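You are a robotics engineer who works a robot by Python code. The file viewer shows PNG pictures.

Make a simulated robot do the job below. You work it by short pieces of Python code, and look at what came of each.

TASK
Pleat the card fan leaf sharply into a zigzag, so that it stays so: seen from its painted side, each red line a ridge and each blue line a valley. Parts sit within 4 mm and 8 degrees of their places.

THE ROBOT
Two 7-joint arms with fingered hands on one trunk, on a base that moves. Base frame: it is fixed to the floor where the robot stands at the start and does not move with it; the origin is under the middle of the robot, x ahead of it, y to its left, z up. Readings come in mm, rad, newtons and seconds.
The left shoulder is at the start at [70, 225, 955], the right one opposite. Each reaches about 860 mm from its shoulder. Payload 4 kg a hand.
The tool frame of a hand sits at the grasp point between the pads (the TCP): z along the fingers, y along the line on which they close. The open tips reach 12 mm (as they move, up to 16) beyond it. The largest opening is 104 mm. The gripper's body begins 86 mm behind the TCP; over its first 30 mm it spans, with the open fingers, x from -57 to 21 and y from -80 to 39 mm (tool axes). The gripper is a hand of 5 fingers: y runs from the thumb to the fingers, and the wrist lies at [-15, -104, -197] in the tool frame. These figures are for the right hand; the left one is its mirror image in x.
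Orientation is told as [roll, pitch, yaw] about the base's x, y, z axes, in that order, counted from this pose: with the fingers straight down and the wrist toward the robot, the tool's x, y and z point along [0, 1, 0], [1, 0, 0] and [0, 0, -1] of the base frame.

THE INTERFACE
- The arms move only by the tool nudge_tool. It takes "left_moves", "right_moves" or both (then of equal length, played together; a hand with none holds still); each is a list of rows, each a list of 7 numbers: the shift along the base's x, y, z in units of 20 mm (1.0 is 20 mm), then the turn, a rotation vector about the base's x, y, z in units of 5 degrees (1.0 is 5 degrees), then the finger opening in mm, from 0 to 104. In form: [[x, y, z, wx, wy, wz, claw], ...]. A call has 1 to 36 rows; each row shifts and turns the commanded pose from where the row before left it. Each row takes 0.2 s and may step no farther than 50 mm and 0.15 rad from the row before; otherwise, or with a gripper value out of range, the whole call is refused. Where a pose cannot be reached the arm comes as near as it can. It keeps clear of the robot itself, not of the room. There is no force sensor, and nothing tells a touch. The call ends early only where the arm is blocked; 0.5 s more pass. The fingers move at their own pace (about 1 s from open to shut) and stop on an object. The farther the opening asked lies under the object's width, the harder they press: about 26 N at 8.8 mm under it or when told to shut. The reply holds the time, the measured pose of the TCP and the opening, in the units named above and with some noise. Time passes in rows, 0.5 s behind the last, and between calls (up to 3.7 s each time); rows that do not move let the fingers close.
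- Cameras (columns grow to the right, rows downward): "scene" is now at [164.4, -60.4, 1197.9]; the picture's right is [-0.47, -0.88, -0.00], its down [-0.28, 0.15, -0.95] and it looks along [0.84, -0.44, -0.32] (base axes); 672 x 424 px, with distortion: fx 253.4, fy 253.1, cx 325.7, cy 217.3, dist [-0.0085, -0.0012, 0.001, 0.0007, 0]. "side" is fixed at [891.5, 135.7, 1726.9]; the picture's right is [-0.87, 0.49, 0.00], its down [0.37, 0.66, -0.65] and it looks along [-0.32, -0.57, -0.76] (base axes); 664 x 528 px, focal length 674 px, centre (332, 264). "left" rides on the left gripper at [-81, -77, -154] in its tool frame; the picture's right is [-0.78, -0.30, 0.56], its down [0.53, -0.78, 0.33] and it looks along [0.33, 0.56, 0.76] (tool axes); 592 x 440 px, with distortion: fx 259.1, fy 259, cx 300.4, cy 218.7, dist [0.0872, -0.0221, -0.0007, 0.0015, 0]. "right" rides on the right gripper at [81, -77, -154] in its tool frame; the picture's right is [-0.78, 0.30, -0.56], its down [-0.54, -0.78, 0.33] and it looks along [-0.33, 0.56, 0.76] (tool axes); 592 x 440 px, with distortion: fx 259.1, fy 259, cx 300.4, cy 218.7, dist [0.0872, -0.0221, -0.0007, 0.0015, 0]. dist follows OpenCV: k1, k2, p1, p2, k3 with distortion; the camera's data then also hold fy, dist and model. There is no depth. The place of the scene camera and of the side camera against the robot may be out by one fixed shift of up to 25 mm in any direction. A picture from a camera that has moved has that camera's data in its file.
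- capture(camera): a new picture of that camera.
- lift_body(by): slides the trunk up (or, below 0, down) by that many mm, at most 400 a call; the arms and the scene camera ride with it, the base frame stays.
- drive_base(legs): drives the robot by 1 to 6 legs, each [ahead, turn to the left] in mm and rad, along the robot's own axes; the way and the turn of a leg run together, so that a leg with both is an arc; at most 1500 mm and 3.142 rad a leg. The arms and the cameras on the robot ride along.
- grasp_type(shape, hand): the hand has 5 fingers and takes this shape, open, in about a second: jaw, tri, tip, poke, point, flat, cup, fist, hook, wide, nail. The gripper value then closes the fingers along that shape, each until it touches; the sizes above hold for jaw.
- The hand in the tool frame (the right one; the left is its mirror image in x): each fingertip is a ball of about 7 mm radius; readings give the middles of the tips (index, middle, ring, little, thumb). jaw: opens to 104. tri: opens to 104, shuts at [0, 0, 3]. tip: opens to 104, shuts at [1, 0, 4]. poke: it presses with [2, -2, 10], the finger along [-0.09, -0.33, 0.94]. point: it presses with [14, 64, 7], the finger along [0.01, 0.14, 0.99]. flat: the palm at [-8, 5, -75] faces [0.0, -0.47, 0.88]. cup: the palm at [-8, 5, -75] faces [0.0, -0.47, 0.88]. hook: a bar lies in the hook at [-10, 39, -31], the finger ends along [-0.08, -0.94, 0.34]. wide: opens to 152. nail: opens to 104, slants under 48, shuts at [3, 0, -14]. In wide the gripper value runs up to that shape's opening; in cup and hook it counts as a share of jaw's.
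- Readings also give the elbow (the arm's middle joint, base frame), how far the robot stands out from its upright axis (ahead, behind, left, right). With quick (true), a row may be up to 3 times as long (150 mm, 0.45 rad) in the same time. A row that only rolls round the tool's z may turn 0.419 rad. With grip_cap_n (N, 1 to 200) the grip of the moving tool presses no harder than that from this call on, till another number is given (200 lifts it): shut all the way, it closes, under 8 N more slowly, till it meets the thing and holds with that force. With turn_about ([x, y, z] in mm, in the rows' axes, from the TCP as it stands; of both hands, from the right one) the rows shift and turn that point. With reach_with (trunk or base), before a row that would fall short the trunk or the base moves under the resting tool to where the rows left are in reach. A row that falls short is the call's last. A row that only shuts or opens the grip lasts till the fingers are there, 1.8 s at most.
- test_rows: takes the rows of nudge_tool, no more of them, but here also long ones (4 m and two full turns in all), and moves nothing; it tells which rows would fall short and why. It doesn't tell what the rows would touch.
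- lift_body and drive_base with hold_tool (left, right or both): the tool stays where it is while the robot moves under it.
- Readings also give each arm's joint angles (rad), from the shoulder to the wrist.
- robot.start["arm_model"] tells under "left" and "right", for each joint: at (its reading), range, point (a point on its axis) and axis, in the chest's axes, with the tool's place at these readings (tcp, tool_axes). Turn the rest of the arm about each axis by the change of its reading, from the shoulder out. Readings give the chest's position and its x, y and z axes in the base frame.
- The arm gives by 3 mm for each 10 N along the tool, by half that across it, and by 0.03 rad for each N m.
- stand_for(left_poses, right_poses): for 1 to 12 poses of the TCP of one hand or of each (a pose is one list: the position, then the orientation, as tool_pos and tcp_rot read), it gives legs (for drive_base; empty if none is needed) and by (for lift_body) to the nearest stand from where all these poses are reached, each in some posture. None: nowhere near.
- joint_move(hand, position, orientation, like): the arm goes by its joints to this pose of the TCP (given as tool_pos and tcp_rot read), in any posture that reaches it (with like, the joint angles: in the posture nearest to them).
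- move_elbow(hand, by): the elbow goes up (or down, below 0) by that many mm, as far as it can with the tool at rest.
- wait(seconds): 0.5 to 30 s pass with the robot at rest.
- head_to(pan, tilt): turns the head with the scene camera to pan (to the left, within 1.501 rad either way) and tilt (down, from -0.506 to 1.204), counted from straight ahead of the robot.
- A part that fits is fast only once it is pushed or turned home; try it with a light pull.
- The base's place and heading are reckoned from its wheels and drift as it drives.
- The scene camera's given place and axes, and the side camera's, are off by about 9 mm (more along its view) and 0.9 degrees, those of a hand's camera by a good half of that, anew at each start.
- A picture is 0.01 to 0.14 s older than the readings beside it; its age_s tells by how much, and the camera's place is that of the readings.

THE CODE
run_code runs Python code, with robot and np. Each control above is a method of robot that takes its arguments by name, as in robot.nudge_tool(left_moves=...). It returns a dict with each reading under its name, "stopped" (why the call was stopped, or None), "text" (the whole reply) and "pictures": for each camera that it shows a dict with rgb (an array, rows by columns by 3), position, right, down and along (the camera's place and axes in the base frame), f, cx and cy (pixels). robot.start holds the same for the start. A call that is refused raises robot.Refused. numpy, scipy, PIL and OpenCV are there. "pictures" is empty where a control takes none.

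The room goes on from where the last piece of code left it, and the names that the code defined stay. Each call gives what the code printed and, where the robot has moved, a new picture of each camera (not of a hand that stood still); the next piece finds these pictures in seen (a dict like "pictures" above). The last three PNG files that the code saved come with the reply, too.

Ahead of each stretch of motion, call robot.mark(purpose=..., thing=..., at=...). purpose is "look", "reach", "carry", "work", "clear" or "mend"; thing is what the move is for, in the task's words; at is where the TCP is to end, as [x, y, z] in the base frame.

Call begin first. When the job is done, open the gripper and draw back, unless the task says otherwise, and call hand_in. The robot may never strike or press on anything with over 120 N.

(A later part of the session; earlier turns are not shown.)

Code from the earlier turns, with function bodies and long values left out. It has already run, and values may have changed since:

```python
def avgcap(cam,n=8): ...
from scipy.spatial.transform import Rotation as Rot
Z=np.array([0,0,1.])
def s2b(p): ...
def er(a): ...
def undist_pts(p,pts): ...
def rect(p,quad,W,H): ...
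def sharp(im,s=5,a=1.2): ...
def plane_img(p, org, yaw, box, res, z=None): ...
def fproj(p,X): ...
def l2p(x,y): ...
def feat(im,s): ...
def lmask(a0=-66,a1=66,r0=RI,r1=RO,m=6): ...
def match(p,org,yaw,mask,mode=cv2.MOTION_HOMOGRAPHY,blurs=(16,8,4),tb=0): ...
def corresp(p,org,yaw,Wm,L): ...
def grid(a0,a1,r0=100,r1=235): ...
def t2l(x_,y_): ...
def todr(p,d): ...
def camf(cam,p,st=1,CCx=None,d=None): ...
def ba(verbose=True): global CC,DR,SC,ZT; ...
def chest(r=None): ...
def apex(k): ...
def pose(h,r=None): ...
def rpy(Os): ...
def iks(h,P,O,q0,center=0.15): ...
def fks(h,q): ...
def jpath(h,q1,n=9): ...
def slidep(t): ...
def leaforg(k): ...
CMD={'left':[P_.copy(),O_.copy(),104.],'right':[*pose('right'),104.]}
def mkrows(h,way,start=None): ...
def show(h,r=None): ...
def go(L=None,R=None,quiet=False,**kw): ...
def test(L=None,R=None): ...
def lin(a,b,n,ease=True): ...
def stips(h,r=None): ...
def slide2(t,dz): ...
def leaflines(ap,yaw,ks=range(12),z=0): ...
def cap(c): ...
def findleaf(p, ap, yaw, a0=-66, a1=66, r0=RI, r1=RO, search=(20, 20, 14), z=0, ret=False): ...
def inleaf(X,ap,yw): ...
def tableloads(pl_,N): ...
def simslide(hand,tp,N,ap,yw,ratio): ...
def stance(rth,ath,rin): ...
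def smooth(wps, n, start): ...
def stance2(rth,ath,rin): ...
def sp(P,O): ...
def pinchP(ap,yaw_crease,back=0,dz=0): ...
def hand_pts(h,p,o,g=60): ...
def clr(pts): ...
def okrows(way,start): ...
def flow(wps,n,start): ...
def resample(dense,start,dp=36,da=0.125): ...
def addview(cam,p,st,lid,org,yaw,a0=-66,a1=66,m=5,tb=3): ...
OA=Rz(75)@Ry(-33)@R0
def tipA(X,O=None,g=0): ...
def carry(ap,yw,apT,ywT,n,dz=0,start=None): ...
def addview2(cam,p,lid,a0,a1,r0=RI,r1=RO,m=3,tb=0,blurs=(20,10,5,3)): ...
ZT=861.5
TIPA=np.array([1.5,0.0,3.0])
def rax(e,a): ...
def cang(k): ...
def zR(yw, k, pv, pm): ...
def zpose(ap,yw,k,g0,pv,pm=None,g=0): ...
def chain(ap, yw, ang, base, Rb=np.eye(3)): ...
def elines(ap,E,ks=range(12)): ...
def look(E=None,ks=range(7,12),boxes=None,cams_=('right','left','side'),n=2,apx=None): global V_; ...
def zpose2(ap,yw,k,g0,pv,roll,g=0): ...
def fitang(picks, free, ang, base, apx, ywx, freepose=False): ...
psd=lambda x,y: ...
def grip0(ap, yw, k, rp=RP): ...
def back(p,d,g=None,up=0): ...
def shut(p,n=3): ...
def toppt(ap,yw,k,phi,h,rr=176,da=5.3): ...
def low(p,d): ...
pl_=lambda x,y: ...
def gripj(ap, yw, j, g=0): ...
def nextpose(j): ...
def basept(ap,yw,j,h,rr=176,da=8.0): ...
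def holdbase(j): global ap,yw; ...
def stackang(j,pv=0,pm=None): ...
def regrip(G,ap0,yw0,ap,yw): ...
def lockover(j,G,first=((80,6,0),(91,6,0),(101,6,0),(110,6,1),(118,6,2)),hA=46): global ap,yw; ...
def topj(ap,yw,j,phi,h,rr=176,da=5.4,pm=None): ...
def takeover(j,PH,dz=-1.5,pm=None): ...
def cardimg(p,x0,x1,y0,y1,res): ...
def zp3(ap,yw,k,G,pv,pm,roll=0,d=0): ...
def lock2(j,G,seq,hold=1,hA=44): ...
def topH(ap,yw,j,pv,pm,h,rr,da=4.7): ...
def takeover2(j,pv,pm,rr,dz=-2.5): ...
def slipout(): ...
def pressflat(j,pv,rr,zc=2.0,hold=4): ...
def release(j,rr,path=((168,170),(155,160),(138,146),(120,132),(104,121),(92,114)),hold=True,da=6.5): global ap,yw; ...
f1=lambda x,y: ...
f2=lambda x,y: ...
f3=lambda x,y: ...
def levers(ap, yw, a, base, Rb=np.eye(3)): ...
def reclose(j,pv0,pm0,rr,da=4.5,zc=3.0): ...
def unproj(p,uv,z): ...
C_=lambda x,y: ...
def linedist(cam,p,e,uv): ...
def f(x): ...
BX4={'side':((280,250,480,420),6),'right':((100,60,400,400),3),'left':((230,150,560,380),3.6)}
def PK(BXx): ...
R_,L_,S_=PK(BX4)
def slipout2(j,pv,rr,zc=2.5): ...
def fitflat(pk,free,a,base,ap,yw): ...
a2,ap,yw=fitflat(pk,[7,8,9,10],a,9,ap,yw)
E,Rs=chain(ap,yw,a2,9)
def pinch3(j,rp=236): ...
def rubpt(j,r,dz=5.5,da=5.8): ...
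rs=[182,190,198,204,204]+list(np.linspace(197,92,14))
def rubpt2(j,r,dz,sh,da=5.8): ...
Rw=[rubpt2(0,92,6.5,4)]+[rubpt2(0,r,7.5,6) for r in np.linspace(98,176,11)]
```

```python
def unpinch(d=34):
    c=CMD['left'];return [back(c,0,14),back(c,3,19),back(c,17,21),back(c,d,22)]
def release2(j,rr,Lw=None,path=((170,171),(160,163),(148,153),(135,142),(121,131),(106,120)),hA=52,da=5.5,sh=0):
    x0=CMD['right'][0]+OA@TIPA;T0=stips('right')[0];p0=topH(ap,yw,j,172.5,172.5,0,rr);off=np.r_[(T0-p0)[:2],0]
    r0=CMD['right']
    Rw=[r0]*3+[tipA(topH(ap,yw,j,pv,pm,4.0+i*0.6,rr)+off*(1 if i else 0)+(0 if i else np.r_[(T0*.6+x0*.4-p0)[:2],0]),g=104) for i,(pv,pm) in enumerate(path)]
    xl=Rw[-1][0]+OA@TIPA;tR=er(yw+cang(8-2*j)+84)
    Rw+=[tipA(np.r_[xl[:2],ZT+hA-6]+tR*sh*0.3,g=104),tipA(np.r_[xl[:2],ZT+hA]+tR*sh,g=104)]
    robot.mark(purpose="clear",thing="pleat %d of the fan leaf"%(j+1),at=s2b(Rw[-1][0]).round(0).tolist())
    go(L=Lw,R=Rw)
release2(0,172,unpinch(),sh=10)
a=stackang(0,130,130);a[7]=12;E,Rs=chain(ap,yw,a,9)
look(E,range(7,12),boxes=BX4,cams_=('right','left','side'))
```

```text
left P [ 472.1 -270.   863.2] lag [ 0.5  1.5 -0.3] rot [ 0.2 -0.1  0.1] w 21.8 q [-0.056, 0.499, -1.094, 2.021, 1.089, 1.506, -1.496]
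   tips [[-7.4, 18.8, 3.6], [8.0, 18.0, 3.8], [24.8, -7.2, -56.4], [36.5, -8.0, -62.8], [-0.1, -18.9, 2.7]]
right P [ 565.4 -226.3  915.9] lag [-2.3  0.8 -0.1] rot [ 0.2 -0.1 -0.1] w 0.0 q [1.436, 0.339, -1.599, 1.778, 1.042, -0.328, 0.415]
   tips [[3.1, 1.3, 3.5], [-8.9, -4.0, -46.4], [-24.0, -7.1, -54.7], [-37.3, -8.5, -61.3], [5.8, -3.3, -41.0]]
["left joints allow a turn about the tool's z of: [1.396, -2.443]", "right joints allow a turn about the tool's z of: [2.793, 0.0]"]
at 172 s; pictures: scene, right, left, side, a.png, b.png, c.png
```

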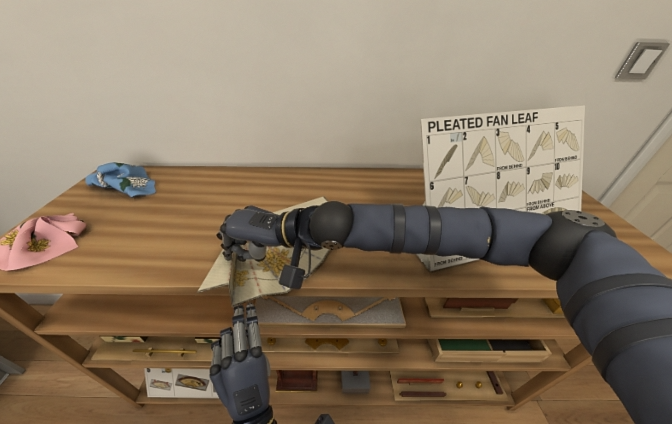

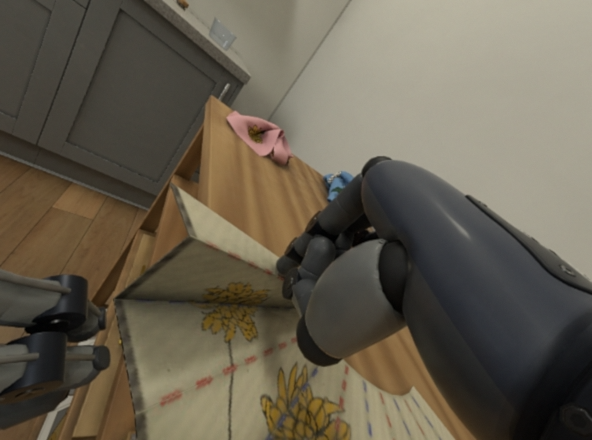

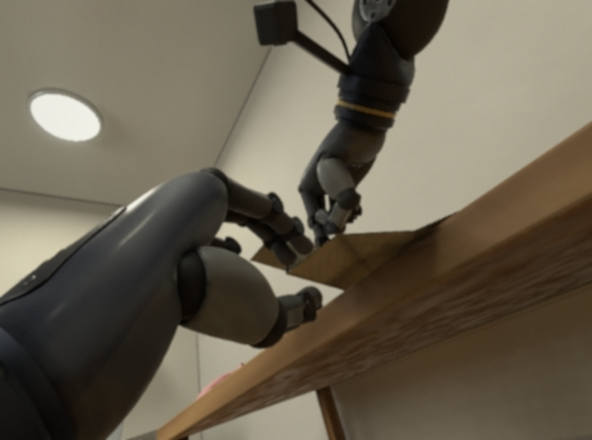

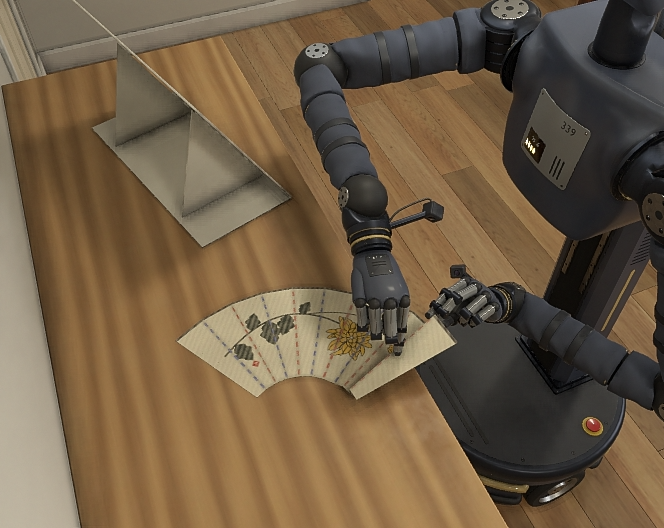

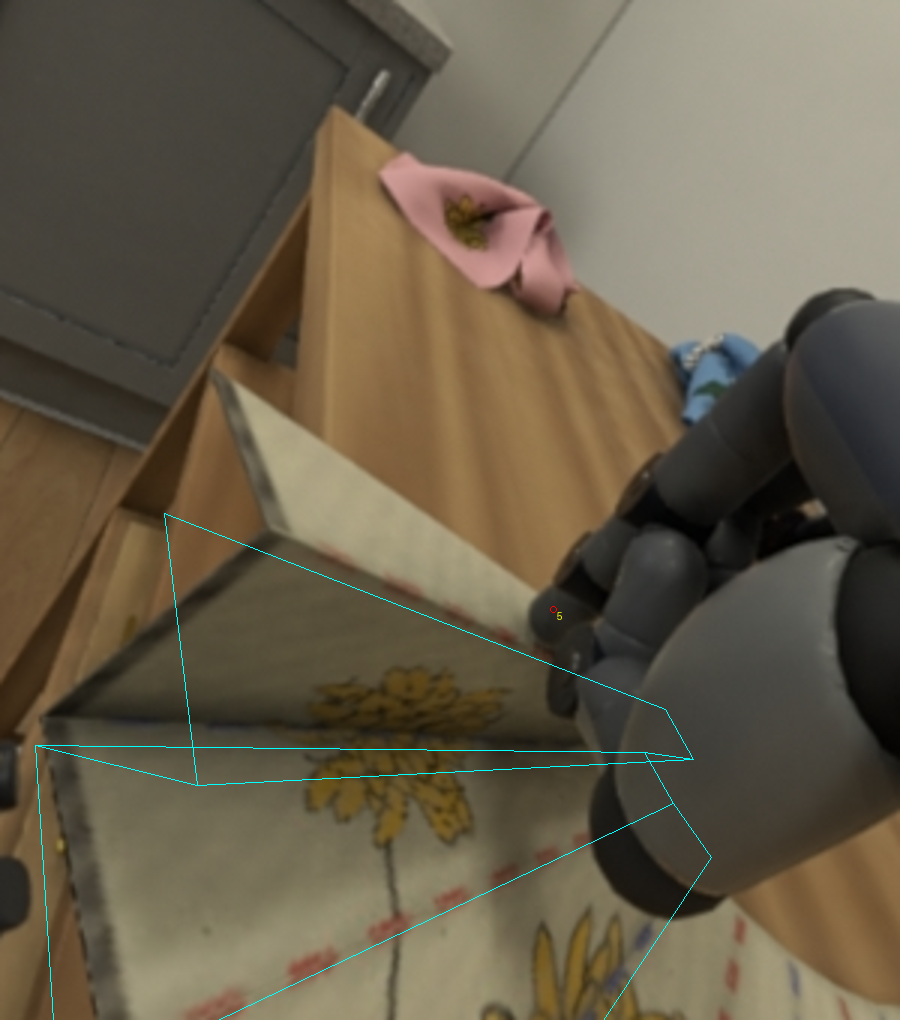

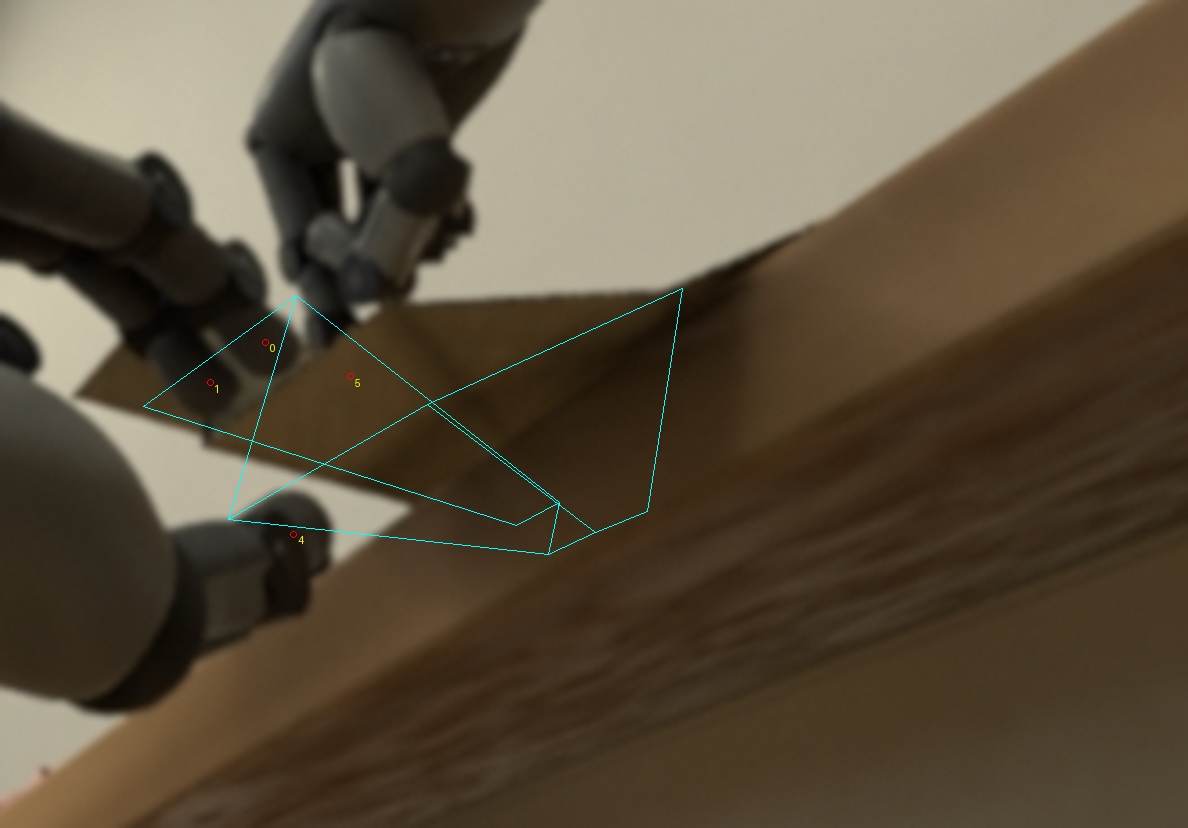

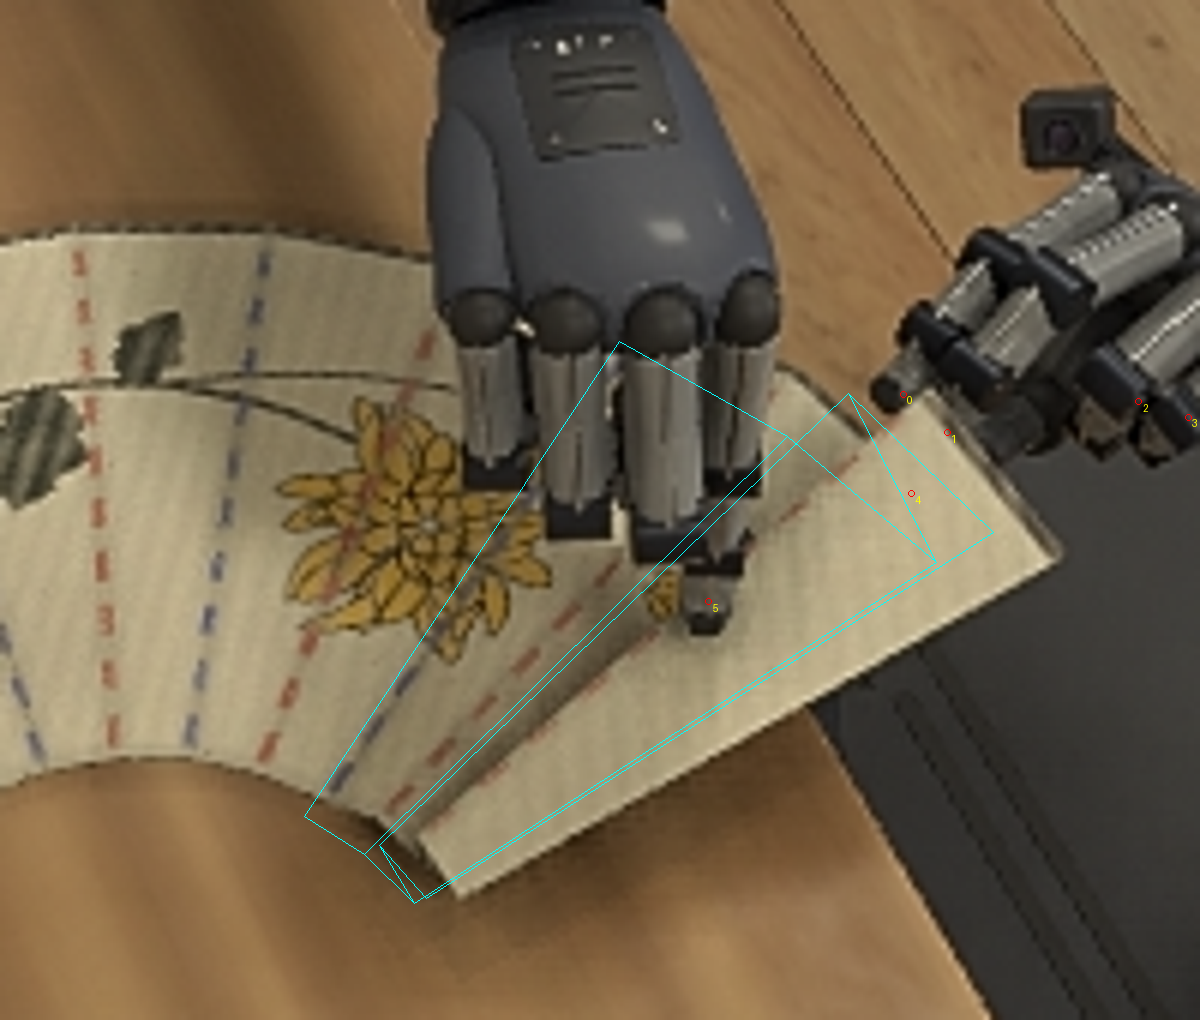

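```python
apR,ywR=findleaf(V_['side'],ap,yw,6,66,search=(10,10,6))
pk=[(V_['right'],9,250,R_(41,716)),(V_['right'],10,250,R_(269,532)),(V_['right'],11,250,R_(211,369)),(V_['right'],8,250,(137,417)),
(V_['side'],11,250,S_(1063,557)),(V_['side'],11,85,S_(458,898)),(V_['side'],10,85,S_(420,835)),(V_['side'],10,250,S_(928,387)),(V_['side'],8,250,S_(797,370)),
(V_['left'],11,250,L_(74,397)),(V_['left'],9,250,L_(203,444)),(V_['left'],8,250,L_(386,303))]
a=np.zeros(11);a[7]=30;a[8]=-35;a[9]=100;a[10]=-100
a2,p2,Rb=fitang(pk,[7,8,9,10],a,7,apR,ywR,freepose=1.0)
E,Rs=chain(p2,ywR,a2,7,Rb)
print(p2,[ (k,inleaf(p2+250*E[k],apR,ywR)[0].round(1).tolist()) for k in range(6,12)])
print(inleaf(stips('right'),apR,ywR).round(1),levers(apR,ywR,a2,7))
T=stips('right')[0];print('finger above P11',(T-p2)@(Rs[11]@Z))
```

```text
leaf [ 722.71 -189.13 -125.45] inl 0.89
angles [ 2.340e+01 -2.910e+01  1.032e+02 -1.053e+02  3.500e+00  1.200e+00
 -1.000e-01 -1.000e-01  1.000e-01 -4.000e-01] res [-0.1  0.3 -0.6 -1.2 -0.6 -0.1 -2.9 -1.7 -0.7 -0.2 -0.9  0.3 -1.8  0.6
 -0.9  0.2 -1.1 -0.   1.9 -1.7  2.8 -0.5  3.3 -0.4]
[ 726.25067959 -187.89109564  861.36166731] [(6, [246.7, -5.9, 0.5]), (7, [246.4, -18.1, 0.5]), (8, [245.4, -29.3, 21.1]), (9, [245.8, -41.4, 15.1]), (10, [237.3, -40.1, 66.3]), (11, [239.8, -52.5, 57.1])]
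[[163.  -42.7  52.2]
 [170.1 -31.3  91.1]
 [163.4 -26.   96.3]
 [157.6 -21.4 101.1]
 [179.8 -35.1  86.9]] {7: -5.752861725769061, 8: -2.7203094715167295, 9: -0.3287992602395816, 10: -0.47196102092513403}
finger above P11 7.206869507661104
at 172 s; pictures: none, as the robot has not moved
```

```python
ap=np.r_[(p2[:2]*0.6+apR[:2]*0.4),ZT];yw=ywR-0.2
def pinchH(j,pv,pm,rp=235,g=22,R=None,close=True):
    G=grip0(ap,yw,10-2*j,rp=rp);pg=zpose(ap,yw,9-2*j,G,pv,pm,g=g)
    robot.mark(purpose="reach",thing="next panel of the fan leaf",at=s2b(pg[0]).round(0).tolist())
    c=CMD['left'];Lw=flow([back(pg,31,g)],3,c)+[back(pg,19,g),back(pg,7,g-2),(pg[0],pg[1],g-6)]
    if close: Lw+=[(pg[0],pg[1],6)]+shut(pg,3)
    go(L=Lw,R=R);print(inleaf(stips('left'),ap,yw).round(1));return G
r0=CMD['right']
G=pinchH(1,23,28,R=[(r0[0]+Z*4,r0[1],104),(r0[0]+Z*8,r0[1],104)])
E,Rs=chain(ap,yw,a2,7)
look(E,range(7,12),boxes={**BX4,'right':((60,140,380,440),3)},cams_=('right','left','side'))
```

```text
left P [ 500.5 -267.4  878.2] lag [-0.3 -0.1  0.3] rot [ 0.1 -0.2 -0.1] w 0.0 q [-0.01, 0.442, -1.042, 2.054, 1.21, 1.482, -1.496]
   tips [[-11.8, 3.0, 2.6], [10.1, 3.3, 2.8], [25.2, -7.4, -63.9], [36.2, -7.4, -69.9], [1.0, -6.0, 1.6]]
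right P [ 566.2 -225.1  923.2] lag [-1.4  2.  -0.8] rot [ 0.2 -0.1 -0.1] w 0.0 q [1.454, 0.339, -1.597, 1.782, 1.061, -0.333, 0.414]
   tips [[3.1, 1.3, 3.5], [-8.9, -4.0, -46.4], [-24.0, -7.1, -54.7], [-37.3, -8.5, -61.3], [5.8, -3.3, -41.0]]
["left joints allow a turn about the tool's z of: [1.396, -2.094]", "right joints allow a turn about the tool's z of: [2.793, 0.0]"]
[[235.2 -32.2  20.7]
 [235.1 -37.5  18.8]
 [303.2 -39.6  11.1]
 [310.3 -41.5  10.4]
 [236.6 -35.   10.5]]
at 176 s; pictures: scene, right, left, side, a.png, b.png, c.png
```

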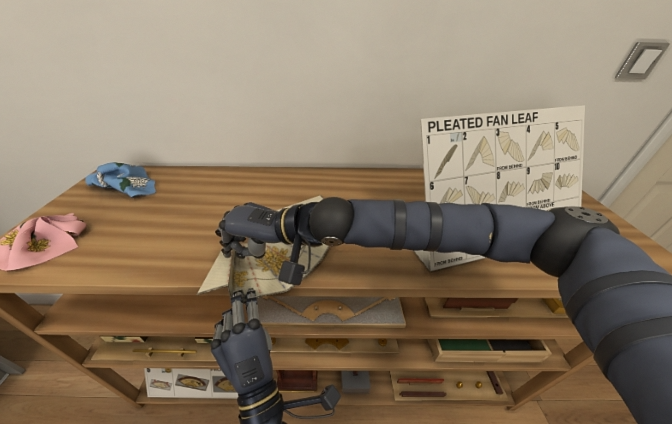

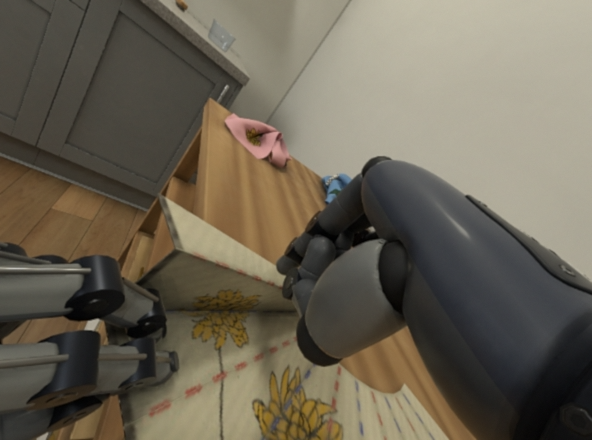

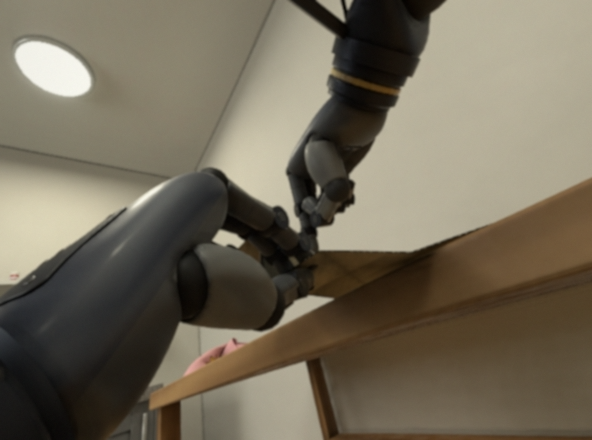

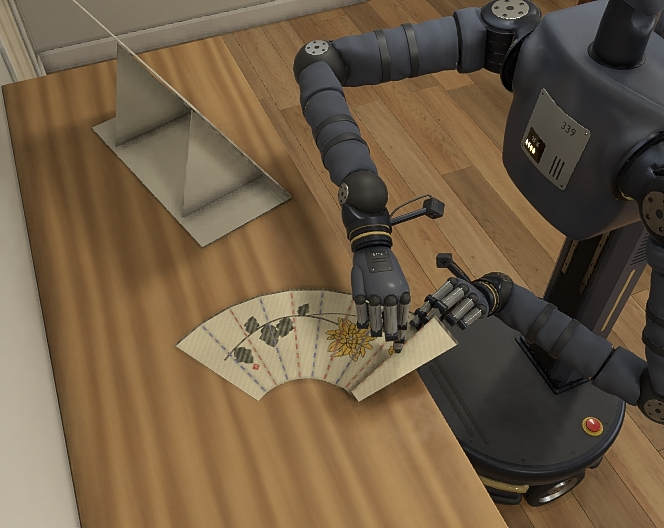

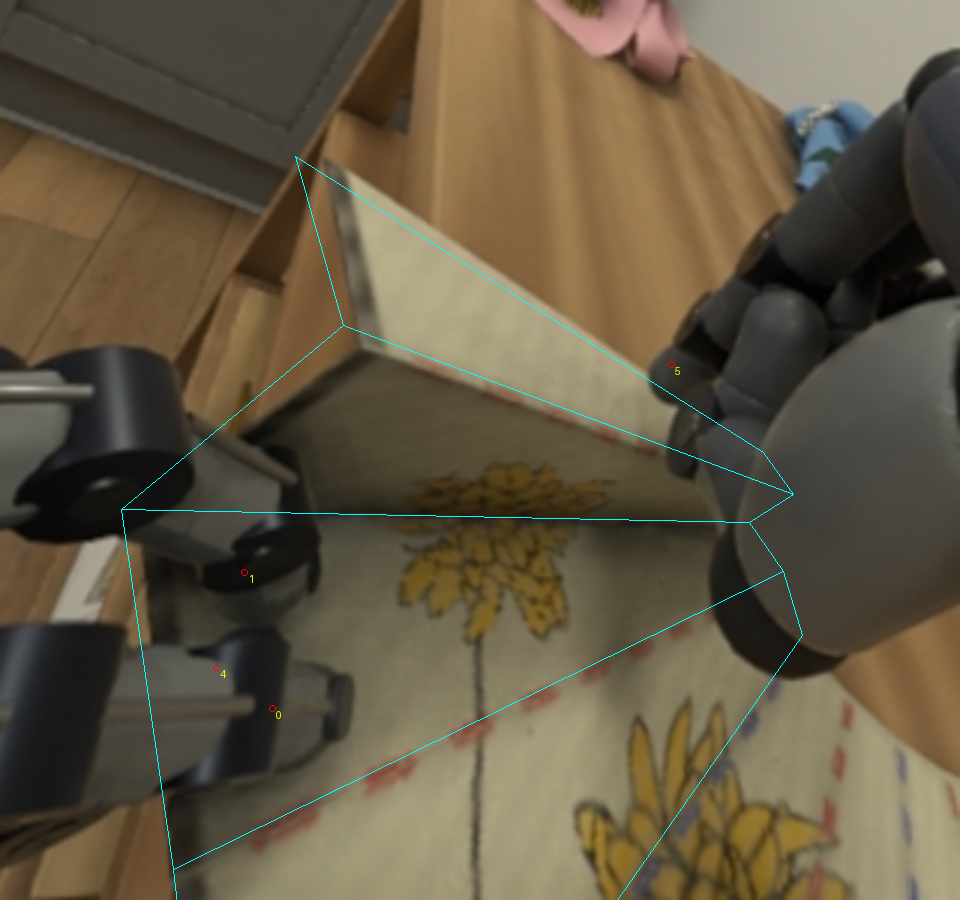

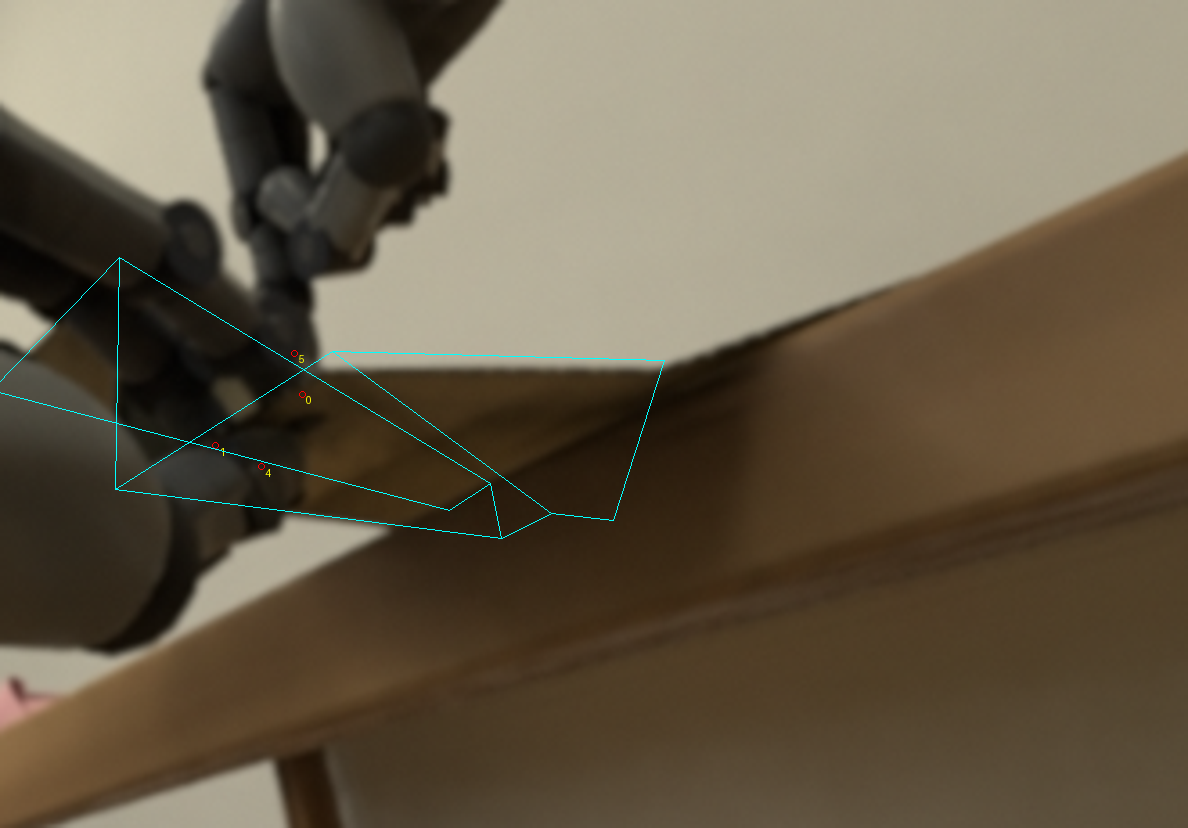

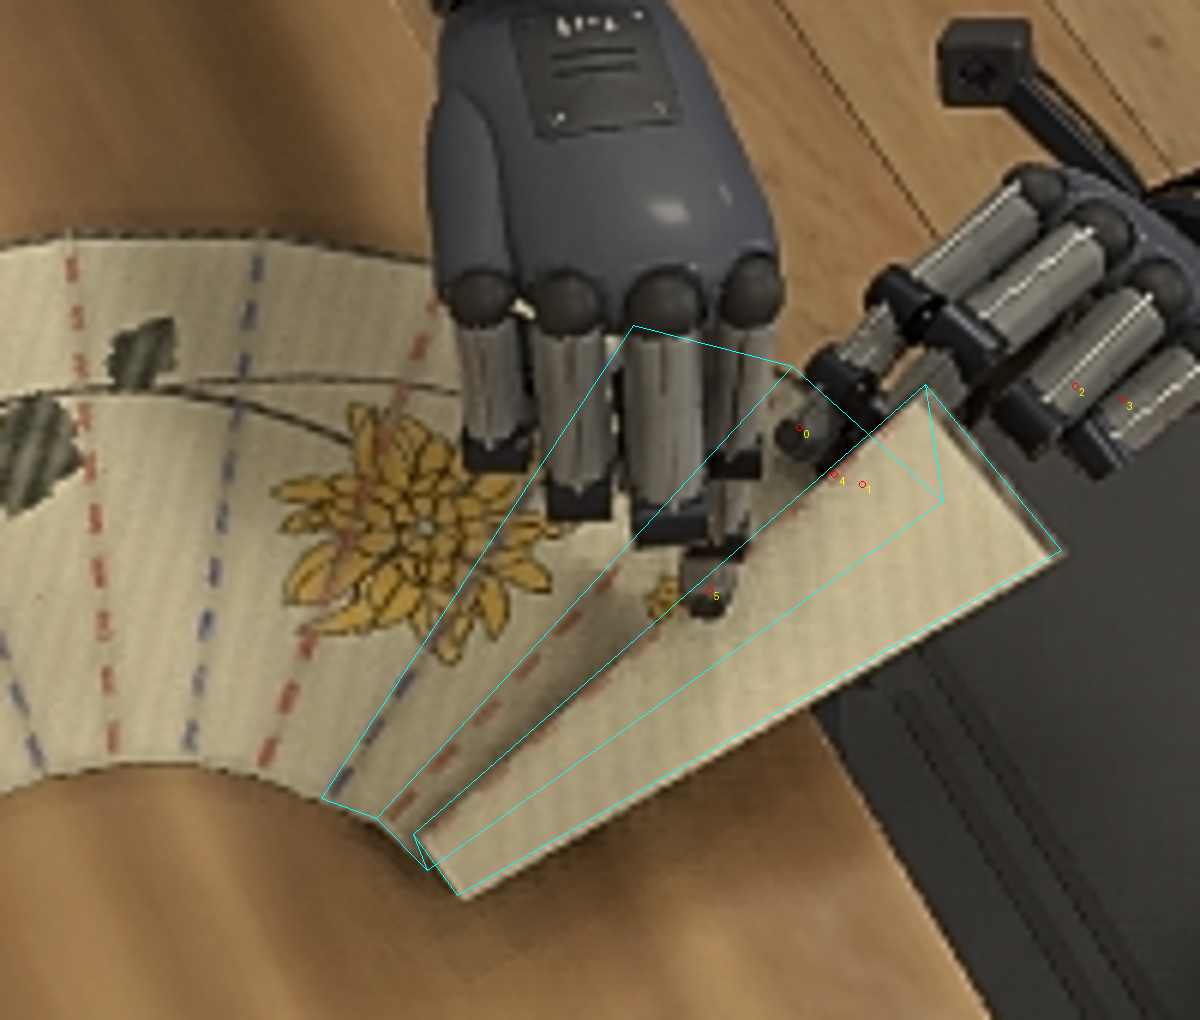

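```python
def swing(j,hov=20,dap=(0,0,0),n=None):
    global ap,yw,G
    apT,ywT=nextpose(j);apT=apT+np.array(dap,float)
    n=n or int(np.ceil(abs(ywT-yw)/5.0))+1
    Lw=carry(ap,yw,apT,ywT,n)
    r0=CMD['right'];xb=basept(apT,ywT,j,0,rr=172,da=8.2);x0=r0[0]+OA@TIPA
    m=n//2;Rw=[r0]*(m-1)+lin(r0,tipA(np.r_[xb[:2],x0[2]-6],g=104),n-m-1,ease=False)+lin(tipA(np.r_[xb[:2],x0[2]-6],g=104),tipA(xb+Z*hov,g=104),2)
    robot.mark(purpose="carry",thing="fan leaf",at=s2b(Lw[-1][0]).round(0).tolist())
    go(L=Lw,R=Rw);G=regrip(G,ap,yw,apT,ywT)
    ap,yw=findleaf(camf('side',avgcap('side',2)),apT,ywT,cang(8-2*j) if j<3 else cang(9-2*j),66,search=(10,10,4))
    print('planned',apT,ywT)
    return apT,ywT
apT,ywT=swing(1,hov=26)
a=a2.copy();a[7]=22;a[8]=-27
E,Rs=chain(ap,yw,a,7)
BX5={'side':((250,270,480,440),5),'right':((80,40,400,400),3),'left':((230,150,560,380),3.6)}
look(E,range(5,12),boxes=BX5,cams_=('right','left','side'))
```

```text
left P [ 505.5 -137.7  878.2] lag [-0.1  1.1  0.3] rot [ 0.1 -0.1  0.1] w 0.0 q [-0.052, 1.251, -0.97, 2.124, 1.302, 1.372, -0.576]
   tips [[-9.7, 4.4, 2.6], [7.2, 4.2, 2.5], [25.1, -4.3, -65.9], [37.2, -5.6, -70.7], [1.0, -6.0, 1.6]]
right P [ 563.7 -231.4  888.5] lag [-3.1  1.1 -1.5] rot [ 0.2  0.  -0.1] w 0.0 q [1.374, 0.353, -1.606, 1.777, 0.995, -0.307, 0.398]
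   tips [[2.4, -0.1, 2.5], [-8.9, -4.0, -46.4], [-24.0, -7.1, -54.7], [-37.3, -8.5, -61.3], [5.8, -3.3, -41.0]]
["left joints allow a turn about the tool's z of: [2.443, -1.571]", "right joints allow a turn about the tool's z of: [2.094, 0.0]"]
leaf [ 735.4  -195.98 -159.23] inl 0.57
planned [ 735.  -200.   861.5] -160
at 178 s; pictures: scene, right, left, side, a.png, b.png, c.png
```

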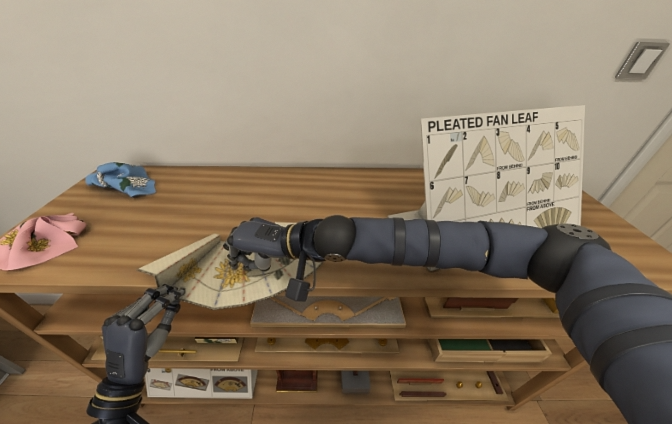

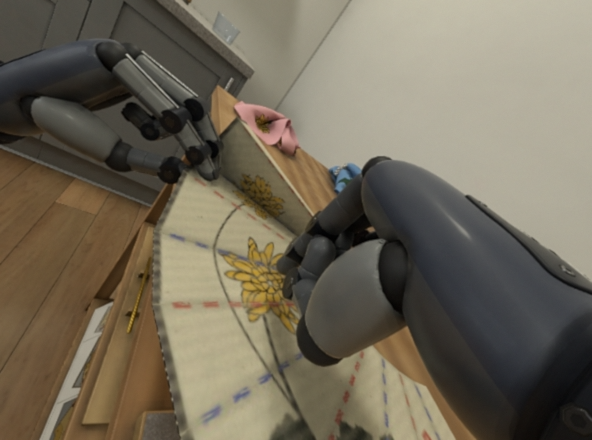

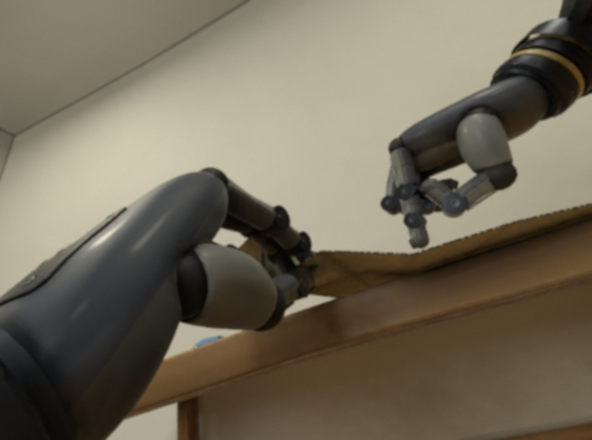

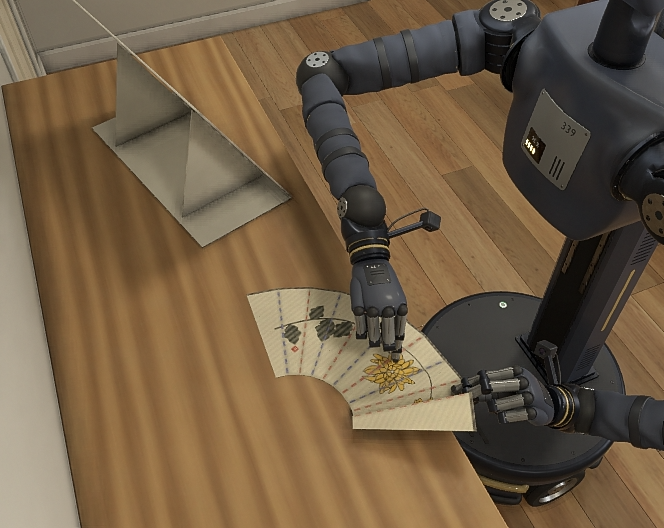

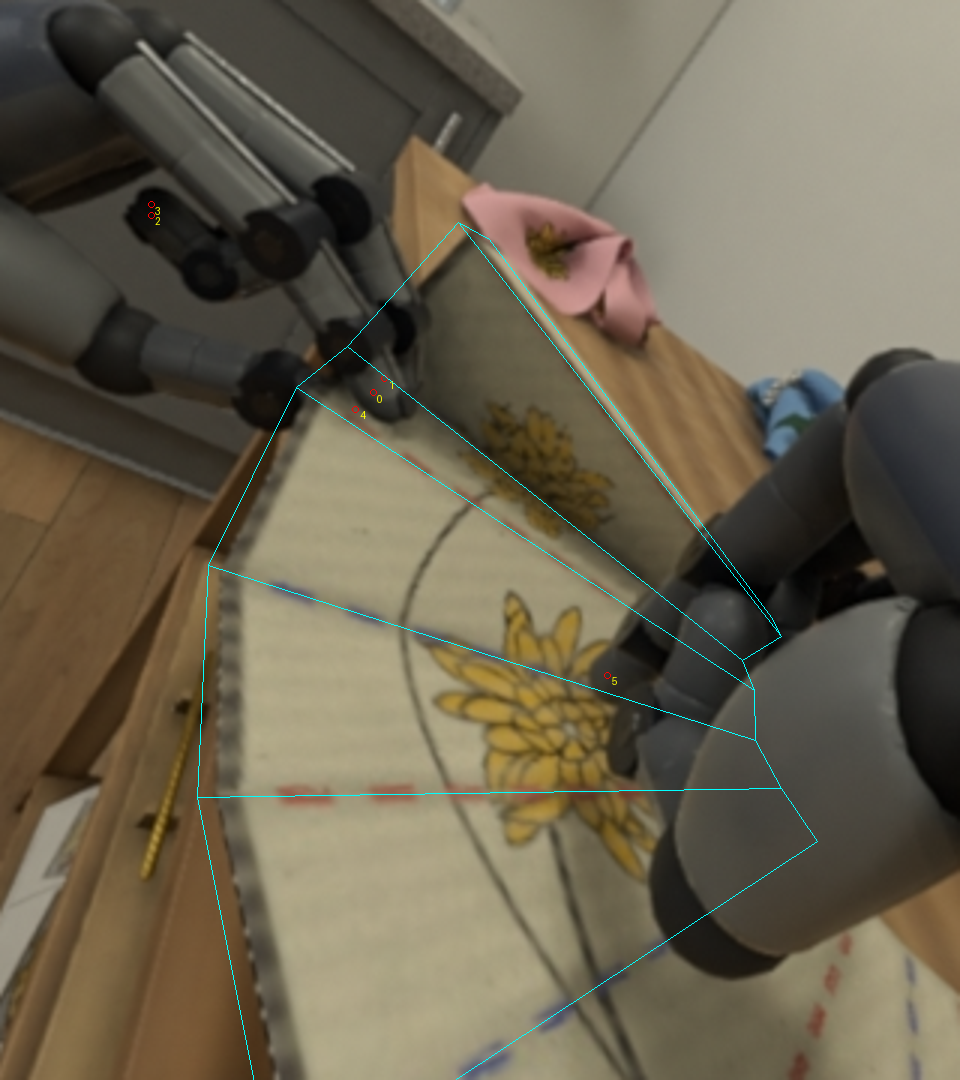

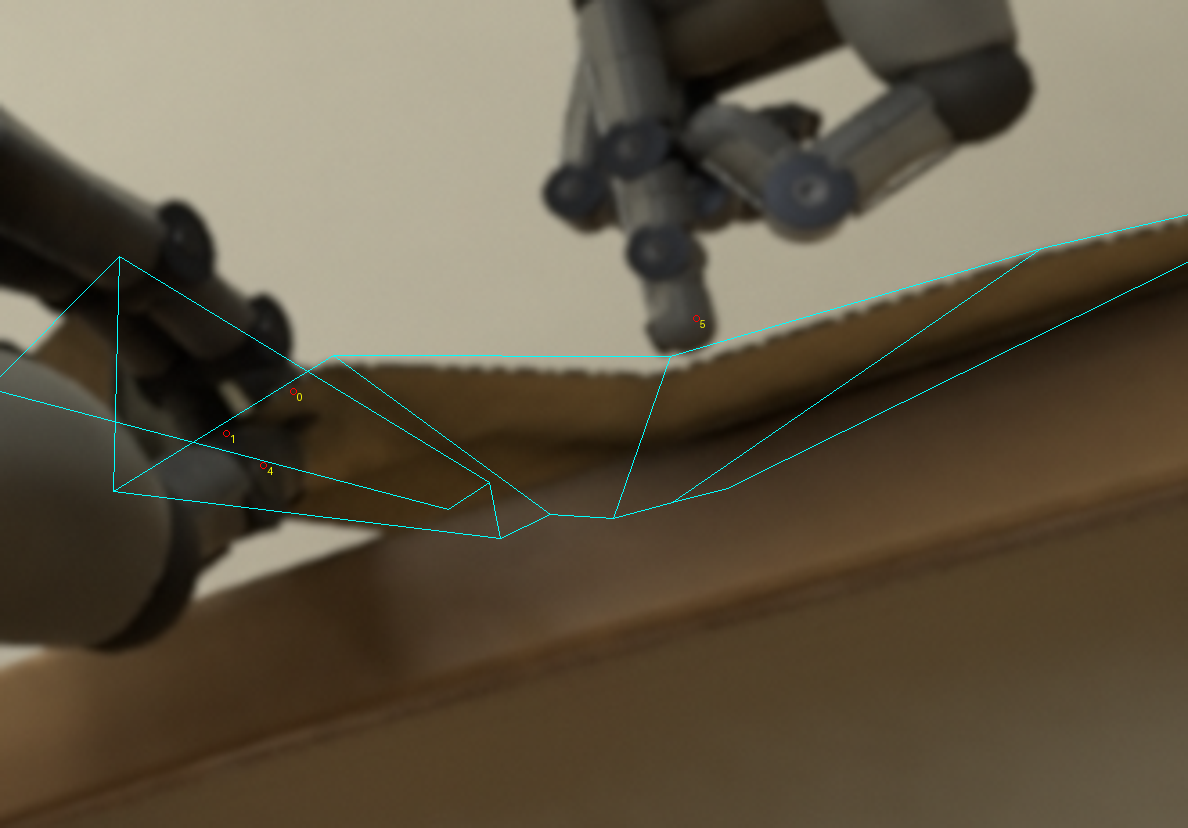

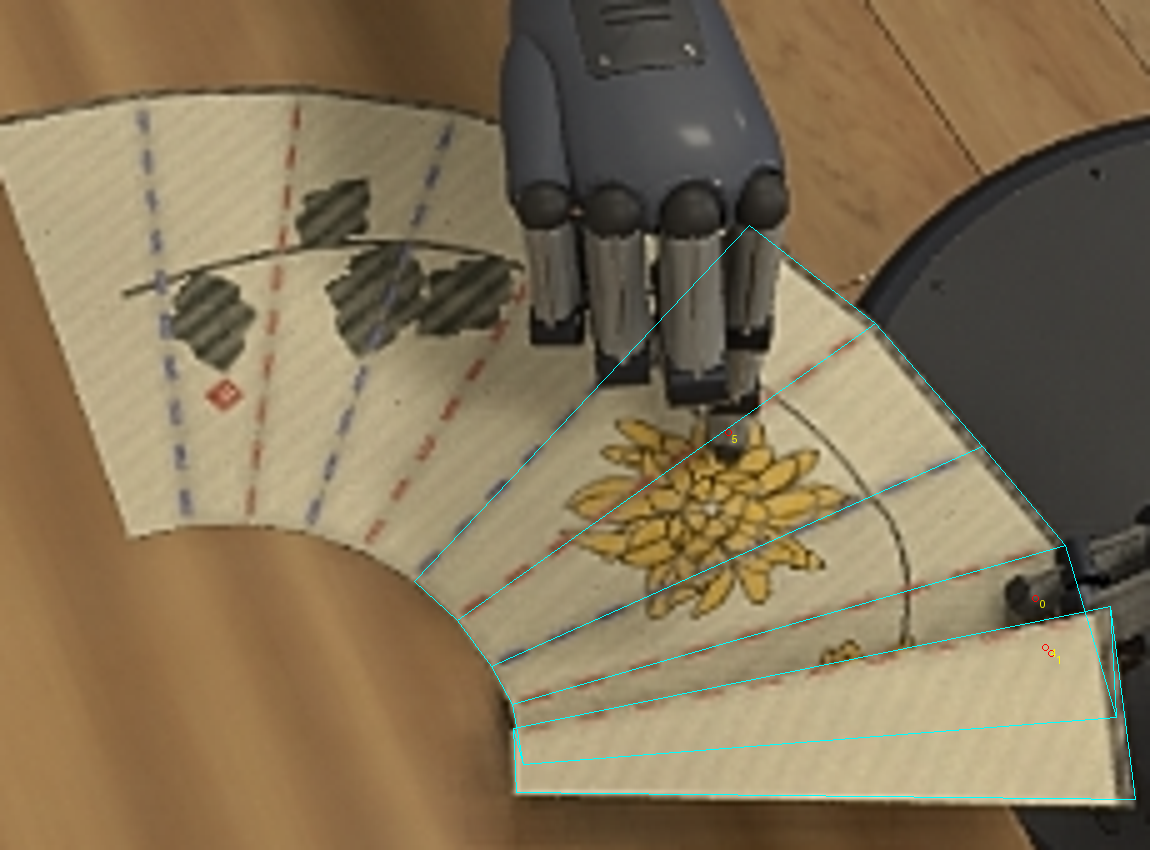

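```python
ap=ap+[2,0,0]
def setG(j,pv,pm,d=0):
    Rz_=zR(yw,9-2*j,pv,pm);c=CMD['left'];G=(ap+Rz_.T@(c[0]+Z*d-ap),Rz_.T@c[1]);Gs=grip0(ap,yw,10-2*j,rp=235)
    print('G',inleaf(G[0],ap,yw).round(1),inleaf(Gs[0],ap,yw).round(1),np.degrees(Rot.from_matrix(Gs[1].T@G[1]).as_rotvec()).round(1));return G
G=setG(1,22,27)
def foldup(j,G,seq,rr=172):
    xb=basept(ap,yw,j,0,rr=rr,da=8.2);c=CMD['left'];h0=(CMD['right'][0]+OA@TIPA)[2]-ZT
    Rw=[tipA(xb+Z*h,g=104) for h in (h0*0.55,7,3.5,1.5)]
    Lw=[c]*4+[zp3(ap,yw,9-2*j,G,*a) for a in seq]
    robot.mark(purpose="work",thing="pleat %d of the fan leaf"%(j+1),at=s2b(Lw[-1][0]).round(0).tolist())
    go(L=Lw,R=Rw)
foldup(1,G,((28,32,0,0),(37,40,1,0.5),(48,50,2,1),(59,60,3,1.5),(70,70,4,2),(81,81,5,2.5),(91,91,5,2.5),(101,101,5,3),(109,109,4,3)))
ap0,yw0=ap.copy(),yw
ap,yw=findleaf(camf('side',avgcap('side',2)),ap,yw,18,66,search=(5,5,2))
def angs(j,pv,pm):
    a=np.zeros(11)
    for i in range(j): a[9-2*i]=102;a[10-2*i]=-103
    a[9-2*j]=pv;a[10-2*j]=-pm;return a
E,Rs=chain(ap,yw,angs(1,109,109),7)
look(E,range(5,12),boxes=BX5,cams_=('right','left','side'))
```

```text
G [[239.3 -35.5   0. ]] [[238.  -35.9  -0.5]] [ 0.3 -0.7  0. ]
left P [ 503.  -201.5  906.1] lag [ 0.2 -0.9  0.6] rot [ 0.  -0.1  0.1] w 0.0 q [-0.038, 0.981, -0.97, 2.381, 1.536, 1.311, -1.253]
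   tips [[-6.6, 3.9, 3.4], [10.1, 4.1, 3.7], [25.1, -4.3, -65.9], [37.2, -5.6, -70.7], [1.1, -5.8, 1.6]]
right P [ 568.4 -229.2  868.2] lag [-1.2  1.5  2.7] rot [ 0.3 -0.2 -0.1] w 0.0 q [1.335, 0.34, -1.623, 1.738, 0.974, -0.271, 0.375]
   tips [[2.3, 0.0, 3.4], [-8.9, -4.0, -46.4], [-24.0, -7.1, -54.7], [-37.3, -8.5, -61.3], [5.8, -3.3, -41.0]]
["left joints allow a turn about the tool's z of: [1.222, -1.745]", "right joints allow a turn about the tool's z of: [1.745, 0.0]"]
leaf [ 736.15 -192.17 -158.41] inl 0.72
at 182 s; pictures: scene, right, left, side, a.png, b.png, c.png
```

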